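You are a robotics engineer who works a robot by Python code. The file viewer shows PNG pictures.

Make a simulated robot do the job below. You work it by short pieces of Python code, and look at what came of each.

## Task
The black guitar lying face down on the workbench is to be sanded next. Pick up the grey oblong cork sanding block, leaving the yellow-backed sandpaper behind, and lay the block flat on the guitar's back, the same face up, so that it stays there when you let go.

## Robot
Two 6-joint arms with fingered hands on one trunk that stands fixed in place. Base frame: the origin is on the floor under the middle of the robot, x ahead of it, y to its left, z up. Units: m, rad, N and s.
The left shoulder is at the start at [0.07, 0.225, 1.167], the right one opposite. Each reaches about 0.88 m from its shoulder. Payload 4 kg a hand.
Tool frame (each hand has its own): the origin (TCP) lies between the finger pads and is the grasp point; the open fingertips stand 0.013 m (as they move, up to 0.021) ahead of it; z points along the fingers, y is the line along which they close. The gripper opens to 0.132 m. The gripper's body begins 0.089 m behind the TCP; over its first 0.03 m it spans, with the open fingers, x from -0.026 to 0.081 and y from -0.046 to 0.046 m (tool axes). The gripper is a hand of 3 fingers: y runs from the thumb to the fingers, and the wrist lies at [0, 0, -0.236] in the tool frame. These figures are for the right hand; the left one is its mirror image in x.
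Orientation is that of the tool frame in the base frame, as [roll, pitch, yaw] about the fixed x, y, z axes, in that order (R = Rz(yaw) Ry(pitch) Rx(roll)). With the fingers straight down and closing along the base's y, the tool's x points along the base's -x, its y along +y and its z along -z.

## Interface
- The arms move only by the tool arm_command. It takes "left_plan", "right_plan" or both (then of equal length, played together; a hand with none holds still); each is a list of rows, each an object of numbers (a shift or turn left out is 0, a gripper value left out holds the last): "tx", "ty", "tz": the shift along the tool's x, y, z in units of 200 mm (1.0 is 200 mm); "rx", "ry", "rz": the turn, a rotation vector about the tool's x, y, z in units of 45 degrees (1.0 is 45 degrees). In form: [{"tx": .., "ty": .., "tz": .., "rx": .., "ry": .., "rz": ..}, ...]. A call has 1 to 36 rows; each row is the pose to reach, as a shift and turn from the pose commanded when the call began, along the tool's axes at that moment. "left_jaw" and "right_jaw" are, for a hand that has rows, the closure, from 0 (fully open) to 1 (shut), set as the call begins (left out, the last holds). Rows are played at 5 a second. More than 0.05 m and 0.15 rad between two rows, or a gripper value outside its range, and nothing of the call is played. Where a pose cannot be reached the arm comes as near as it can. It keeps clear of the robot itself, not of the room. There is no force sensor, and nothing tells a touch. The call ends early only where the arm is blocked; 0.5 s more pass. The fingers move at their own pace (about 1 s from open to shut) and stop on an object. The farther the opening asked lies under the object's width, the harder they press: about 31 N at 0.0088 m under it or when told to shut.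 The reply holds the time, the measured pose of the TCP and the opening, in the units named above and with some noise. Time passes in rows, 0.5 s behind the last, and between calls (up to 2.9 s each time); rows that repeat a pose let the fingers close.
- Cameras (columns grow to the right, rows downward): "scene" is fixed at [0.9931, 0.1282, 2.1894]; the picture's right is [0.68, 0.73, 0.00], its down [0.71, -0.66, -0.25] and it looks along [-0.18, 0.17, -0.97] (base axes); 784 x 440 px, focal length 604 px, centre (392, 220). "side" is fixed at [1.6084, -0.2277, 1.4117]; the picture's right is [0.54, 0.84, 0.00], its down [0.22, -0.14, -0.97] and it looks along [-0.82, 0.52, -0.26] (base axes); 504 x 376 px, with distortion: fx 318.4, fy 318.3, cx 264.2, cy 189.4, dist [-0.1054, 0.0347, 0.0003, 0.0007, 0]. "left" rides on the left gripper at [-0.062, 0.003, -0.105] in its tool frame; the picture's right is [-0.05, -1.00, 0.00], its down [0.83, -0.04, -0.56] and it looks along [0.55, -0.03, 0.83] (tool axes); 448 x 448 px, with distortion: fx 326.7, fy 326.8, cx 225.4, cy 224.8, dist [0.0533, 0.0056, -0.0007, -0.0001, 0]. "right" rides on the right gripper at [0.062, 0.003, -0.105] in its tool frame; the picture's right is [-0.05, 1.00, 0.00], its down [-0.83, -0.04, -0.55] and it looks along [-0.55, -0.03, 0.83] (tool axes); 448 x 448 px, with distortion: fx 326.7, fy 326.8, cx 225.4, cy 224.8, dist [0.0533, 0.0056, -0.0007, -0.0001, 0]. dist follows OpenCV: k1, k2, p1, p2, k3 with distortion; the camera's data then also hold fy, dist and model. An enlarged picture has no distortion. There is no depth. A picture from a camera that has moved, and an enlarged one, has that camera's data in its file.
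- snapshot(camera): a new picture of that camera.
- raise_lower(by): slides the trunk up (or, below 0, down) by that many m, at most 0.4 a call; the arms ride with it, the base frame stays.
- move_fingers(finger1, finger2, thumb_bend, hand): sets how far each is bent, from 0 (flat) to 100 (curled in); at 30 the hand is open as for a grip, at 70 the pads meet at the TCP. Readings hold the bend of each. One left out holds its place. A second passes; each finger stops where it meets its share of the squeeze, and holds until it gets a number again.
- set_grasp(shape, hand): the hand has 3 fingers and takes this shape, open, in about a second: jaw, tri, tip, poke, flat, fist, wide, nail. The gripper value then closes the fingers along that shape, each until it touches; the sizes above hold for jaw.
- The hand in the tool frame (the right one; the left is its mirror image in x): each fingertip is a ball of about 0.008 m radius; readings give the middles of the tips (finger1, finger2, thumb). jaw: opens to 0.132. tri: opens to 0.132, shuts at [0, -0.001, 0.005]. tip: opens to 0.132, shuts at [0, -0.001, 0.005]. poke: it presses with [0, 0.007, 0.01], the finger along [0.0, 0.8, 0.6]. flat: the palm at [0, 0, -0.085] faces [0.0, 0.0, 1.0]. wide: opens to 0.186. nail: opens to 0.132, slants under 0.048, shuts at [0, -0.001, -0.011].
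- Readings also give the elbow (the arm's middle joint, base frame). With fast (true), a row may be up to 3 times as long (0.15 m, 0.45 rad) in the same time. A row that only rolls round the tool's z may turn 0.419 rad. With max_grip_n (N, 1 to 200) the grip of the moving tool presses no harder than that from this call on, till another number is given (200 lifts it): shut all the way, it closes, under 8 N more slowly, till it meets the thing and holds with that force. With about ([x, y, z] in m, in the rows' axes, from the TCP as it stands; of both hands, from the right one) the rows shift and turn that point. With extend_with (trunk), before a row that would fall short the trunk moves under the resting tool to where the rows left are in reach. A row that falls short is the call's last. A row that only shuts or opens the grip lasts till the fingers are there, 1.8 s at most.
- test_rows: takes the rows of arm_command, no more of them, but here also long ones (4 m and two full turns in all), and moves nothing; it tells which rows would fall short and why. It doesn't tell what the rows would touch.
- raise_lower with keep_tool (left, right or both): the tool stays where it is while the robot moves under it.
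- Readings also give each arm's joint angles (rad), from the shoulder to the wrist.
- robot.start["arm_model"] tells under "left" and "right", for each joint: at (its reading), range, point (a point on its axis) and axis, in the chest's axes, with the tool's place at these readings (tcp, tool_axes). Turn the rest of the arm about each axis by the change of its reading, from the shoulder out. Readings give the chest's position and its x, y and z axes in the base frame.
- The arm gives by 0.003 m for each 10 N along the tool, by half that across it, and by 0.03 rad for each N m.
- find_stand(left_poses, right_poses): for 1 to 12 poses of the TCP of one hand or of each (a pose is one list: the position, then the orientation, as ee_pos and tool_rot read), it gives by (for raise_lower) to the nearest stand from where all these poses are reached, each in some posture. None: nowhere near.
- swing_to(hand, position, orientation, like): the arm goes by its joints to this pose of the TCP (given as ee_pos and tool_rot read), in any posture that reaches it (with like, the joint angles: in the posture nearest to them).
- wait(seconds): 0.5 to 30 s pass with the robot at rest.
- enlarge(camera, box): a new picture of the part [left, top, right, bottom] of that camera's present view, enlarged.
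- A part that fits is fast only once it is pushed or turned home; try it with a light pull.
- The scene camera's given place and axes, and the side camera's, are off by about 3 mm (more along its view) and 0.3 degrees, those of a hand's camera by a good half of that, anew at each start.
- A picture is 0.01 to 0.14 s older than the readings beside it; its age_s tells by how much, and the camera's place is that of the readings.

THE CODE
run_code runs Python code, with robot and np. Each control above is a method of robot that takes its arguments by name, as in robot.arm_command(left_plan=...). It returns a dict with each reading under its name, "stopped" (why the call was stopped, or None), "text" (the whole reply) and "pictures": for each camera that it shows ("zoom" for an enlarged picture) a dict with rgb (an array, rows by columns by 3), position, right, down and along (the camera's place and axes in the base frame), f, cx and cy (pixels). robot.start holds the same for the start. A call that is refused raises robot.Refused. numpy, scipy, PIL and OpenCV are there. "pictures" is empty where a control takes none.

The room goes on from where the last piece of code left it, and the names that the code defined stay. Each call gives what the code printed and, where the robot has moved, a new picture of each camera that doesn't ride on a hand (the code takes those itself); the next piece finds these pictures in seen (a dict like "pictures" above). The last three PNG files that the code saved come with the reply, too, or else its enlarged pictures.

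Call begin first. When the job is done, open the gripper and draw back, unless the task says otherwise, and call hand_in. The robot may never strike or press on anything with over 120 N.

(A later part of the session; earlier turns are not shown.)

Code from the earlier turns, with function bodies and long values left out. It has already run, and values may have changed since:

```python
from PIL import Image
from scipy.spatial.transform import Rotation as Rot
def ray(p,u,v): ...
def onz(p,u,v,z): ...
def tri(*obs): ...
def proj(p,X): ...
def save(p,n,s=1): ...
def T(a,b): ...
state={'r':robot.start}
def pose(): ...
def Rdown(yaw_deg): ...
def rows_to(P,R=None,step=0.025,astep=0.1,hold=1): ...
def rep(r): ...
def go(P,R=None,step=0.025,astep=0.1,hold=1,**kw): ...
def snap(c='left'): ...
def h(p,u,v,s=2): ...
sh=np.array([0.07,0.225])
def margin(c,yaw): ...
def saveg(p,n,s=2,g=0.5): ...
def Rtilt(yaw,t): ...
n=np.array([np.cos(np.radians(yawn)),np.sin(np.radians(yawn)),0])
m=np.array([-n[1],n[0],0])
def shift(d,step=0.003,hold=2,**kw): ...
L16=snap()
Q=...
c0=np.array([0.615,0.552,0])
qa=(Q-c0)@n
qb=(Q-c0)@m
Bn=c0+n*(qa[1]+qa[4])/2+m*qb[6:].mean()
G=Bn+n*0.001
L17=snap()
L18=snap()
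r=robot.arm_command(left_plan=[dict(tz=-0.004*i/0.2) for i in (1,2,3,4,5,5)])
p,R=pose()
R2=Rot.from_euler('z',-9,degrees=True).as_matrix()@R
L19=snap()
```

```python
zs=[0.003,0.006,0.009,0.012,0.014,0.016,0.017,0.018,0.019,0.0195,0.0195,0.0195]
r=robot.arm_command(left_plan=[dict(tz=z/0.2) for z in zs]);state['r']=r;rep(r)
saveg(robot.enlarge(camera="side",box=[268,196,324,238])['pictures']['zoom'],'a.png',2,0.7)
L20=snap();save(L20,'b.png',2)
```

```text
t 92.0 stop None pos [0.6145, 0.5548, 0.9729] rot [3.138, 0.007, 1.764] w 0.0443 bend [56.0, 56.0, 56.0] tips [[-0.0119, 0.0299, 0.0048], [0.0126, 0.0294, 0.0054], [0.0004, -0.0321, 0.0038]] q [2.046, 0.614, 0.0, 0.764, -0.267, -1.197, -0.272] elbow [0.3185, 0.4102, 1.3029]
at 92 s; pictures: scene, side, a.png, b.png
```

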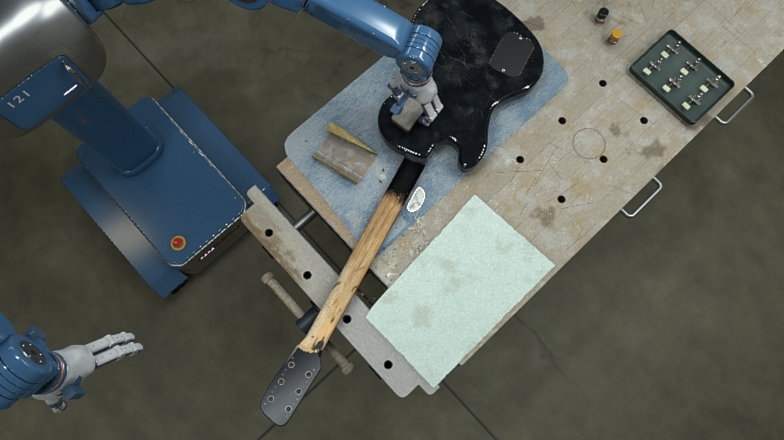

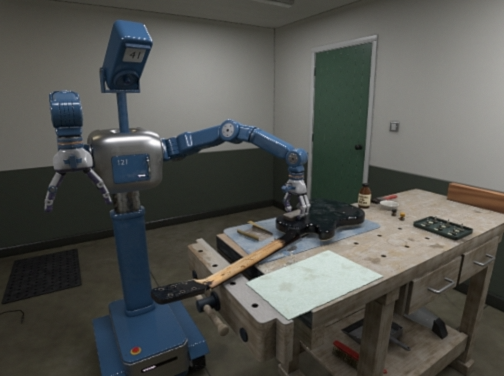

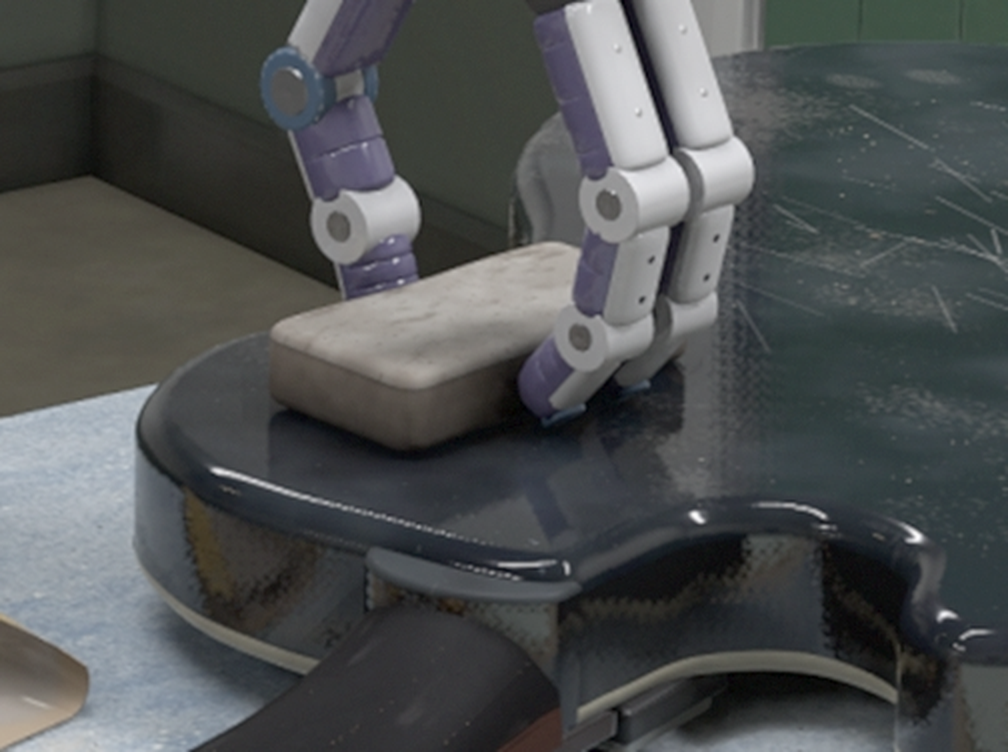

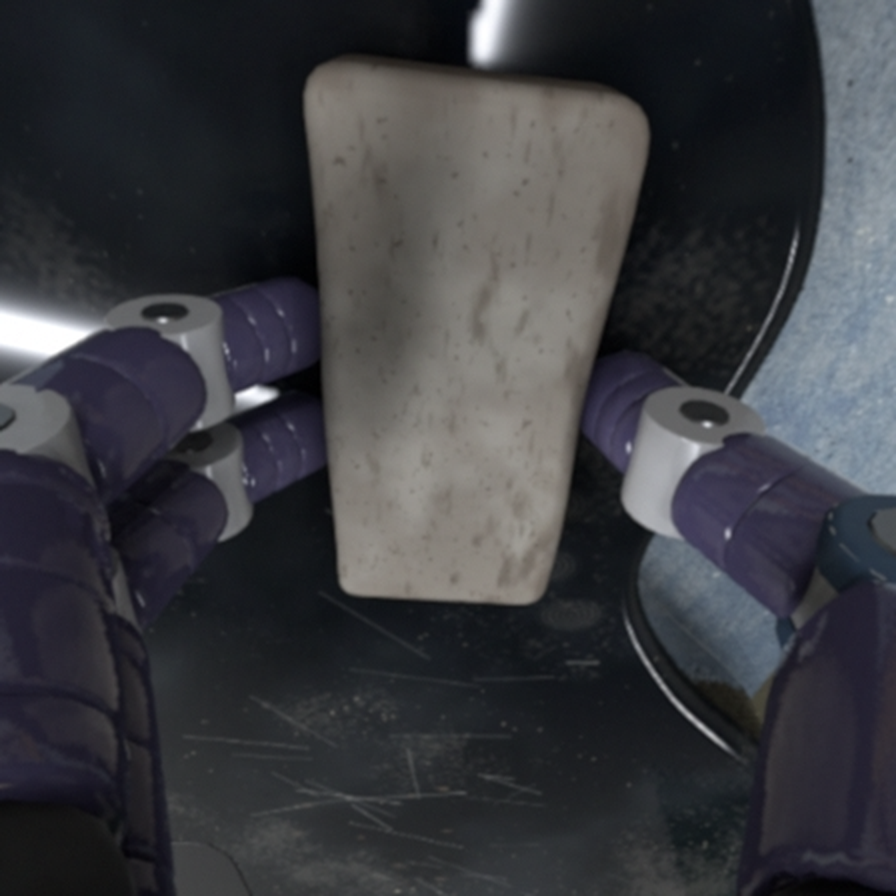

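```python
r=robot.arm_command(left_plan=[dict(tz=z/0.2) for z in (0.0006,0.0012,0.0012)]);state['r']=r;rep(r)
r=robot.arm_command(left_plan=[dict(tz=0)]*8,left_jaw=0.42);state['r']=r;rep(r)
saveg(robot.enlarge(camera="side",box=[268,196,324,238])['pictures']['zoom'],'a.png',2,0.7)
L21=snap();save(L21,'b.png',2)
```

```text
t 92.7 stop None pos [0.6153, 0.5543, 0.9715] rot [3.138, 0.007, 1.764] w 0.0443 bend [56.0, 56.0, 56.0] tips [[-0.0119, 0.0299, 0.0048], [0.0126, 0.0294, 0.0054], [0.0004, -0.0321, 0.0038]] q [2.042, 0.614, 0.0, 0.761, -0.265, -1.197, -0.272] elbow [0.3211, 0.4117, 1.3054]
t 95.3 stop None pos [0.6153, 0.5543, 0.9715] rot [3.138, 0.007, 1.764] w 0.0776 bend [47.0, 47.0, 47.0] tips [[-0.0118, 0.047, 0.0061], [0.0116, 0.0454, 0.0067], [-0.0007, -0.047, 0.0037]] q [2.042, 0.614, 0.0, 0.761, -0.265, -1.197, -0.272] elbow [0.3211, 0.4117, 1.3054]
at 95 s; pictures: scene, side, a.png, b.png
```

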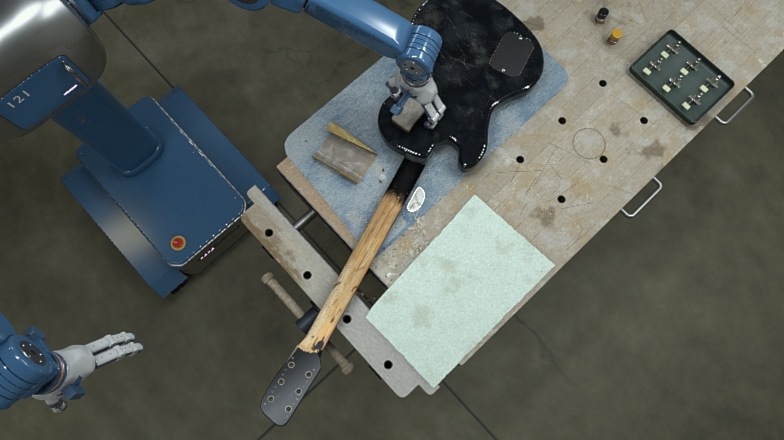

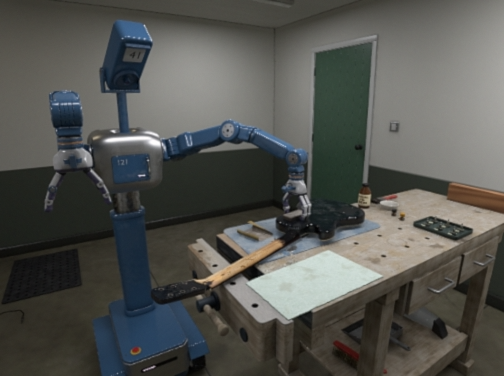

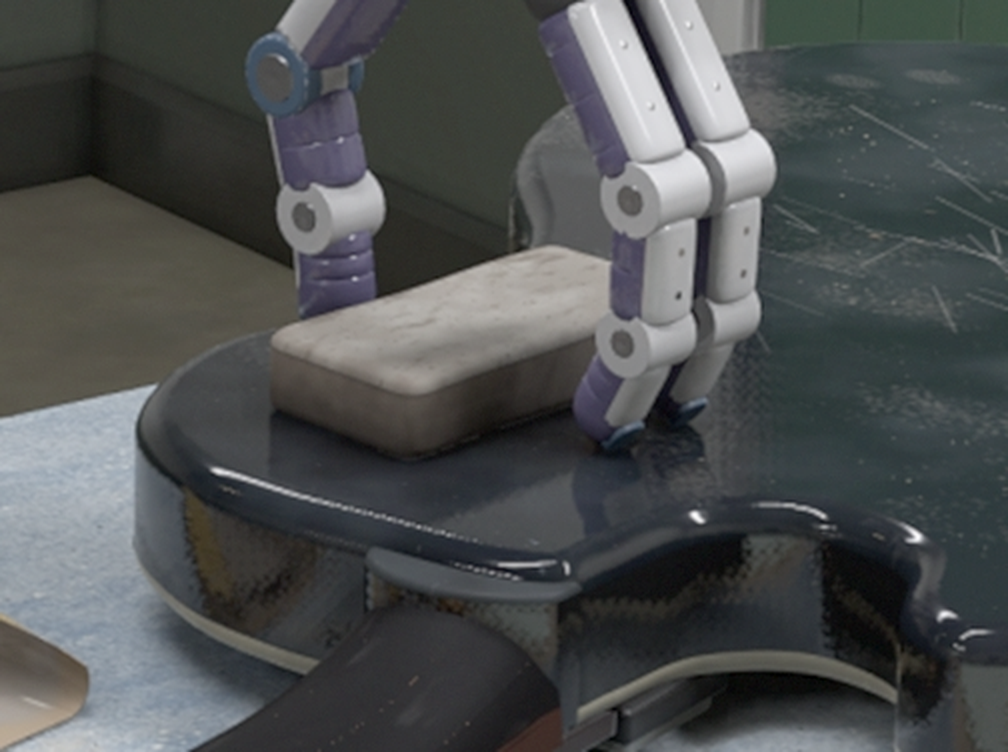

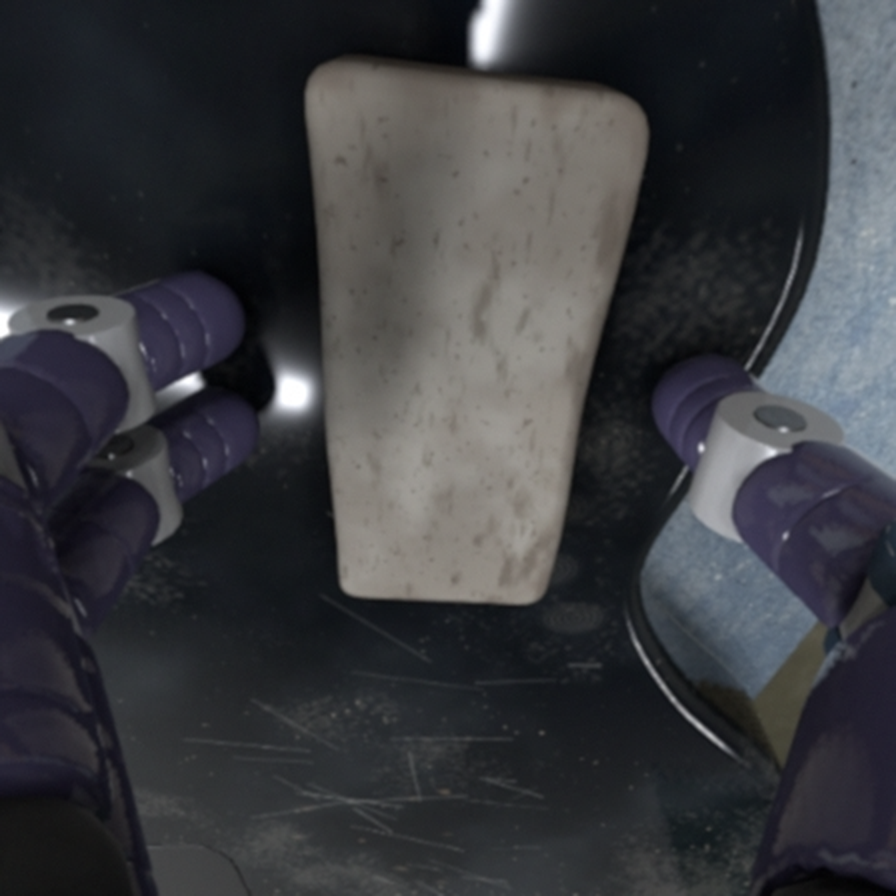

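```python
r=robot.arm_command(left_plan=[dict(tz=-z/0.2) for z in (0.005,0.012,0.02,0.035,0.05,0.07,0.09,0.09)]);state['r']=r;rep(r)
go([0.56,0.25,1.16],Rdown(60),left_jaw=0.0,hold=3)
r=robot.wait(seconds=3);state['r']=r;rep(r)
Sf=robot.enlarge(camera="scene",box=[300,60,500,200])['pictures']['zoom'];save(Sf,'a.png',1.5)
saveg(robot.enlarge(camera="side",box=[228,188,340,262])['pictures']['zoom'],'b.png',2,0.7)
s_now=snap('scene')['rgb'].astype(float);s0=robot.start['pictures']['scene']['rgb'].astype(float)
Image.fromarray(np.clip(np.abs(s_now-s0)*3,0,255).astype(np.uint8)).resize((1176,660)).save('c.png')
```

```text
t 97.4 stop None pos [0.6143, 0.5552, 1.0611] rot [3.137, 0.006, 1.764] w 0.0776 bend [47.0, 47.0, 47.0] tips [[-0.0118, 0.047, 0.0061], [0.0116, 0.0454, 0.0067], [-0.0007, -0.047, 0.0037]] q [2.176, 0.6, 0.0, 0.707, -0.318, -1.374, -0.262] elbow [0.3075, 0.41, 1.3372]
t 100.8 stop None pos [0.5584, 0.2487, 1.157] rot [3.129, 0.004, 2.617] w 0.1317 bend [30.0, 30.0, 30.0] tips [[-0.012, 0.0738, 0.0052], [0.0121, 0.0744, 0.0046], [-0.0001, -0.0757, 0.0041]] q [2.742, 0.054, 0.0, 1.557, -0.066, -1.157, 1.052] elbow [0.2246, 0.2419, 1.4964]
t 103.8 stop None pos [0.5583, 0.2482, 1.1571] rot [3.129, 0.004, 2.617] w 0.1317 bend [30.0, 30.0, 30.0] tips [[-0.012, 0.0738, 0.0052], [0.0121, 0.0744, 0.0046], [-0.0001, -0.0757, 0.0041]] q [2.742, 0.056, 0.0, 1.557, -0.066, -1.157, 1.051] elbow [0.2246, 0.2419, 1.4964]
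at 104 s; pictures: scene, side, a.png, b.png, c.png
```

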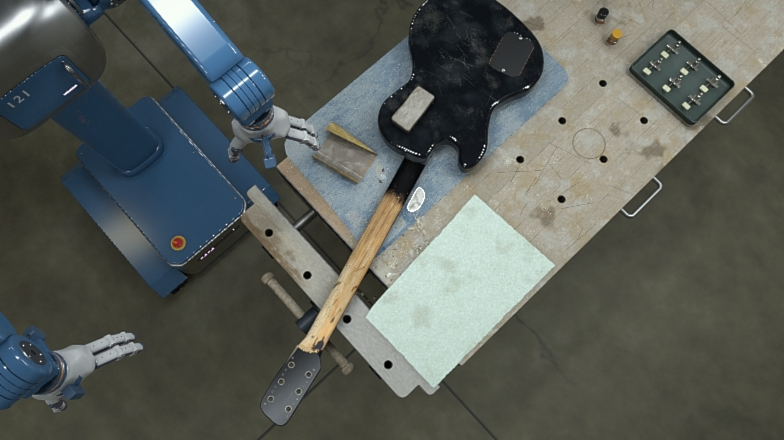

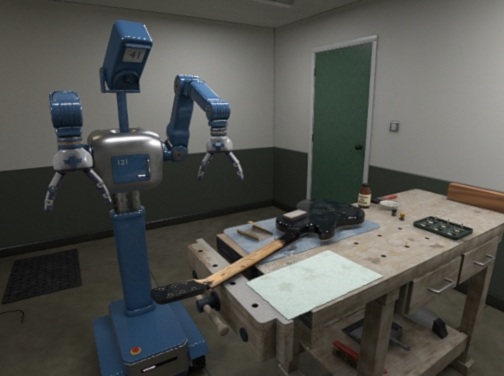

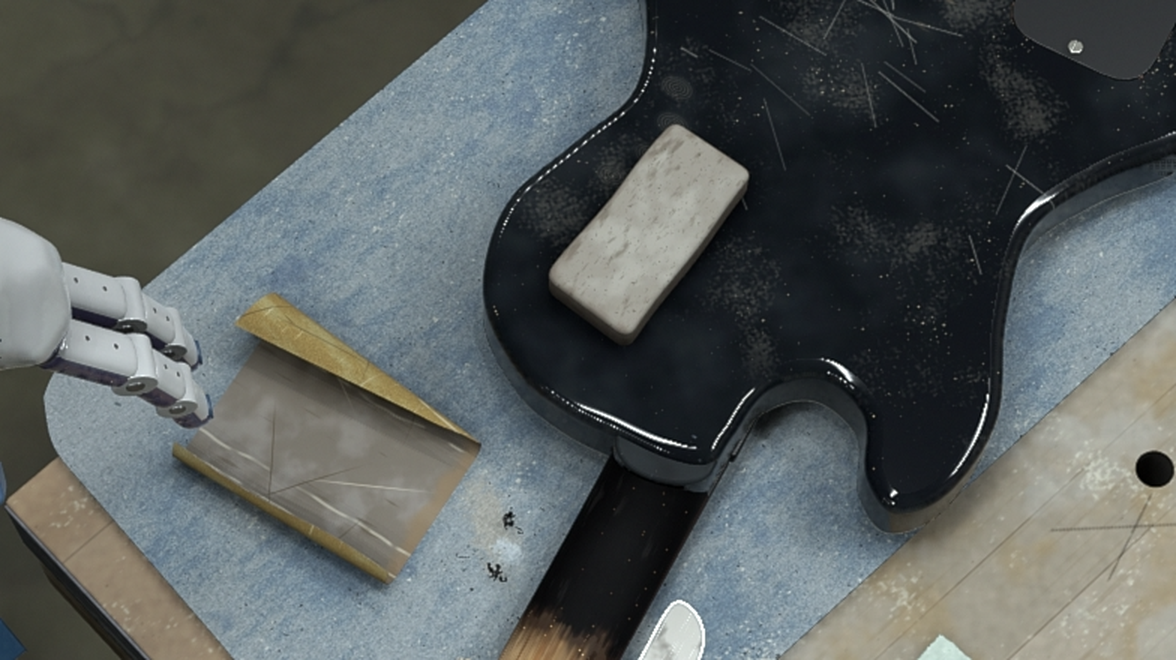

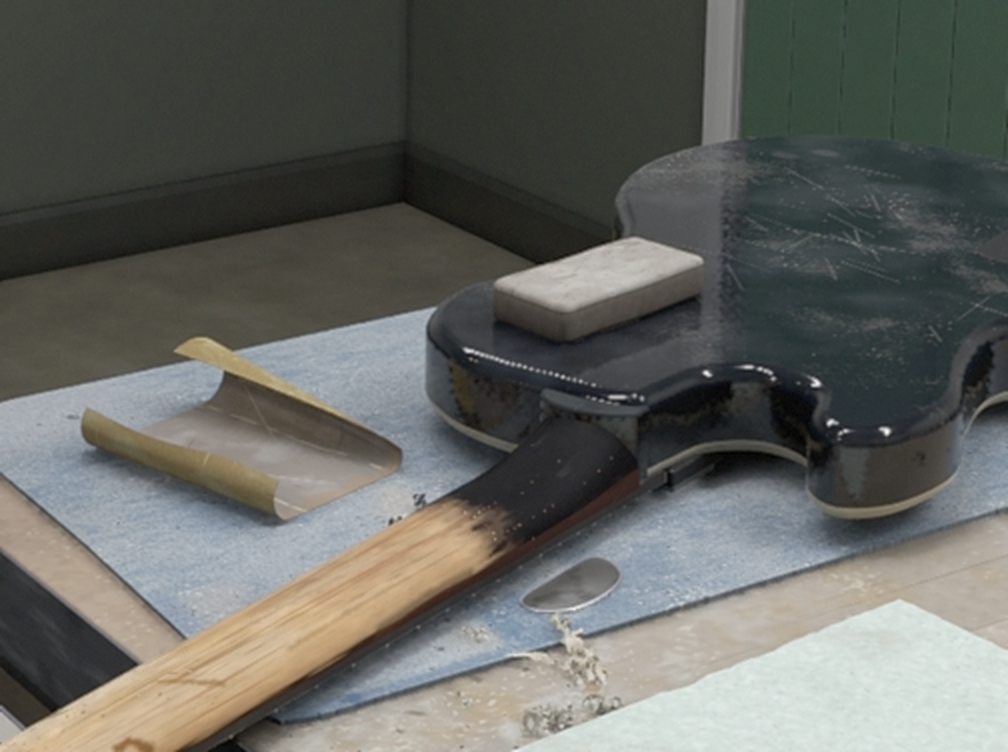

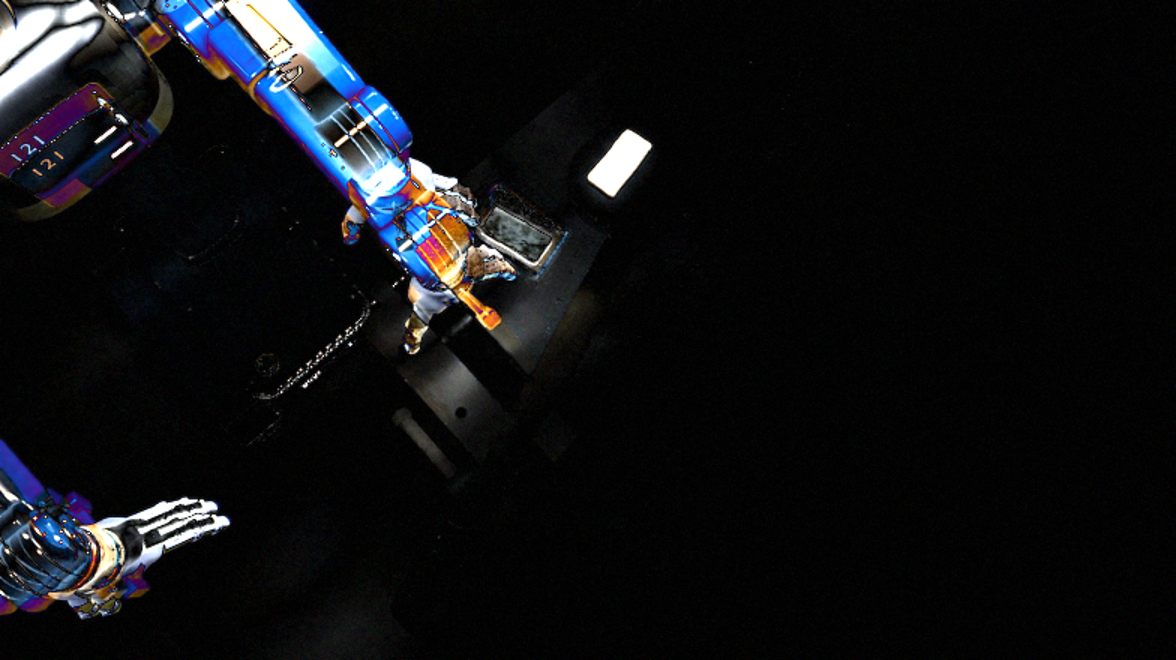

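Request:
hand_in()

```text
Handed in.
```

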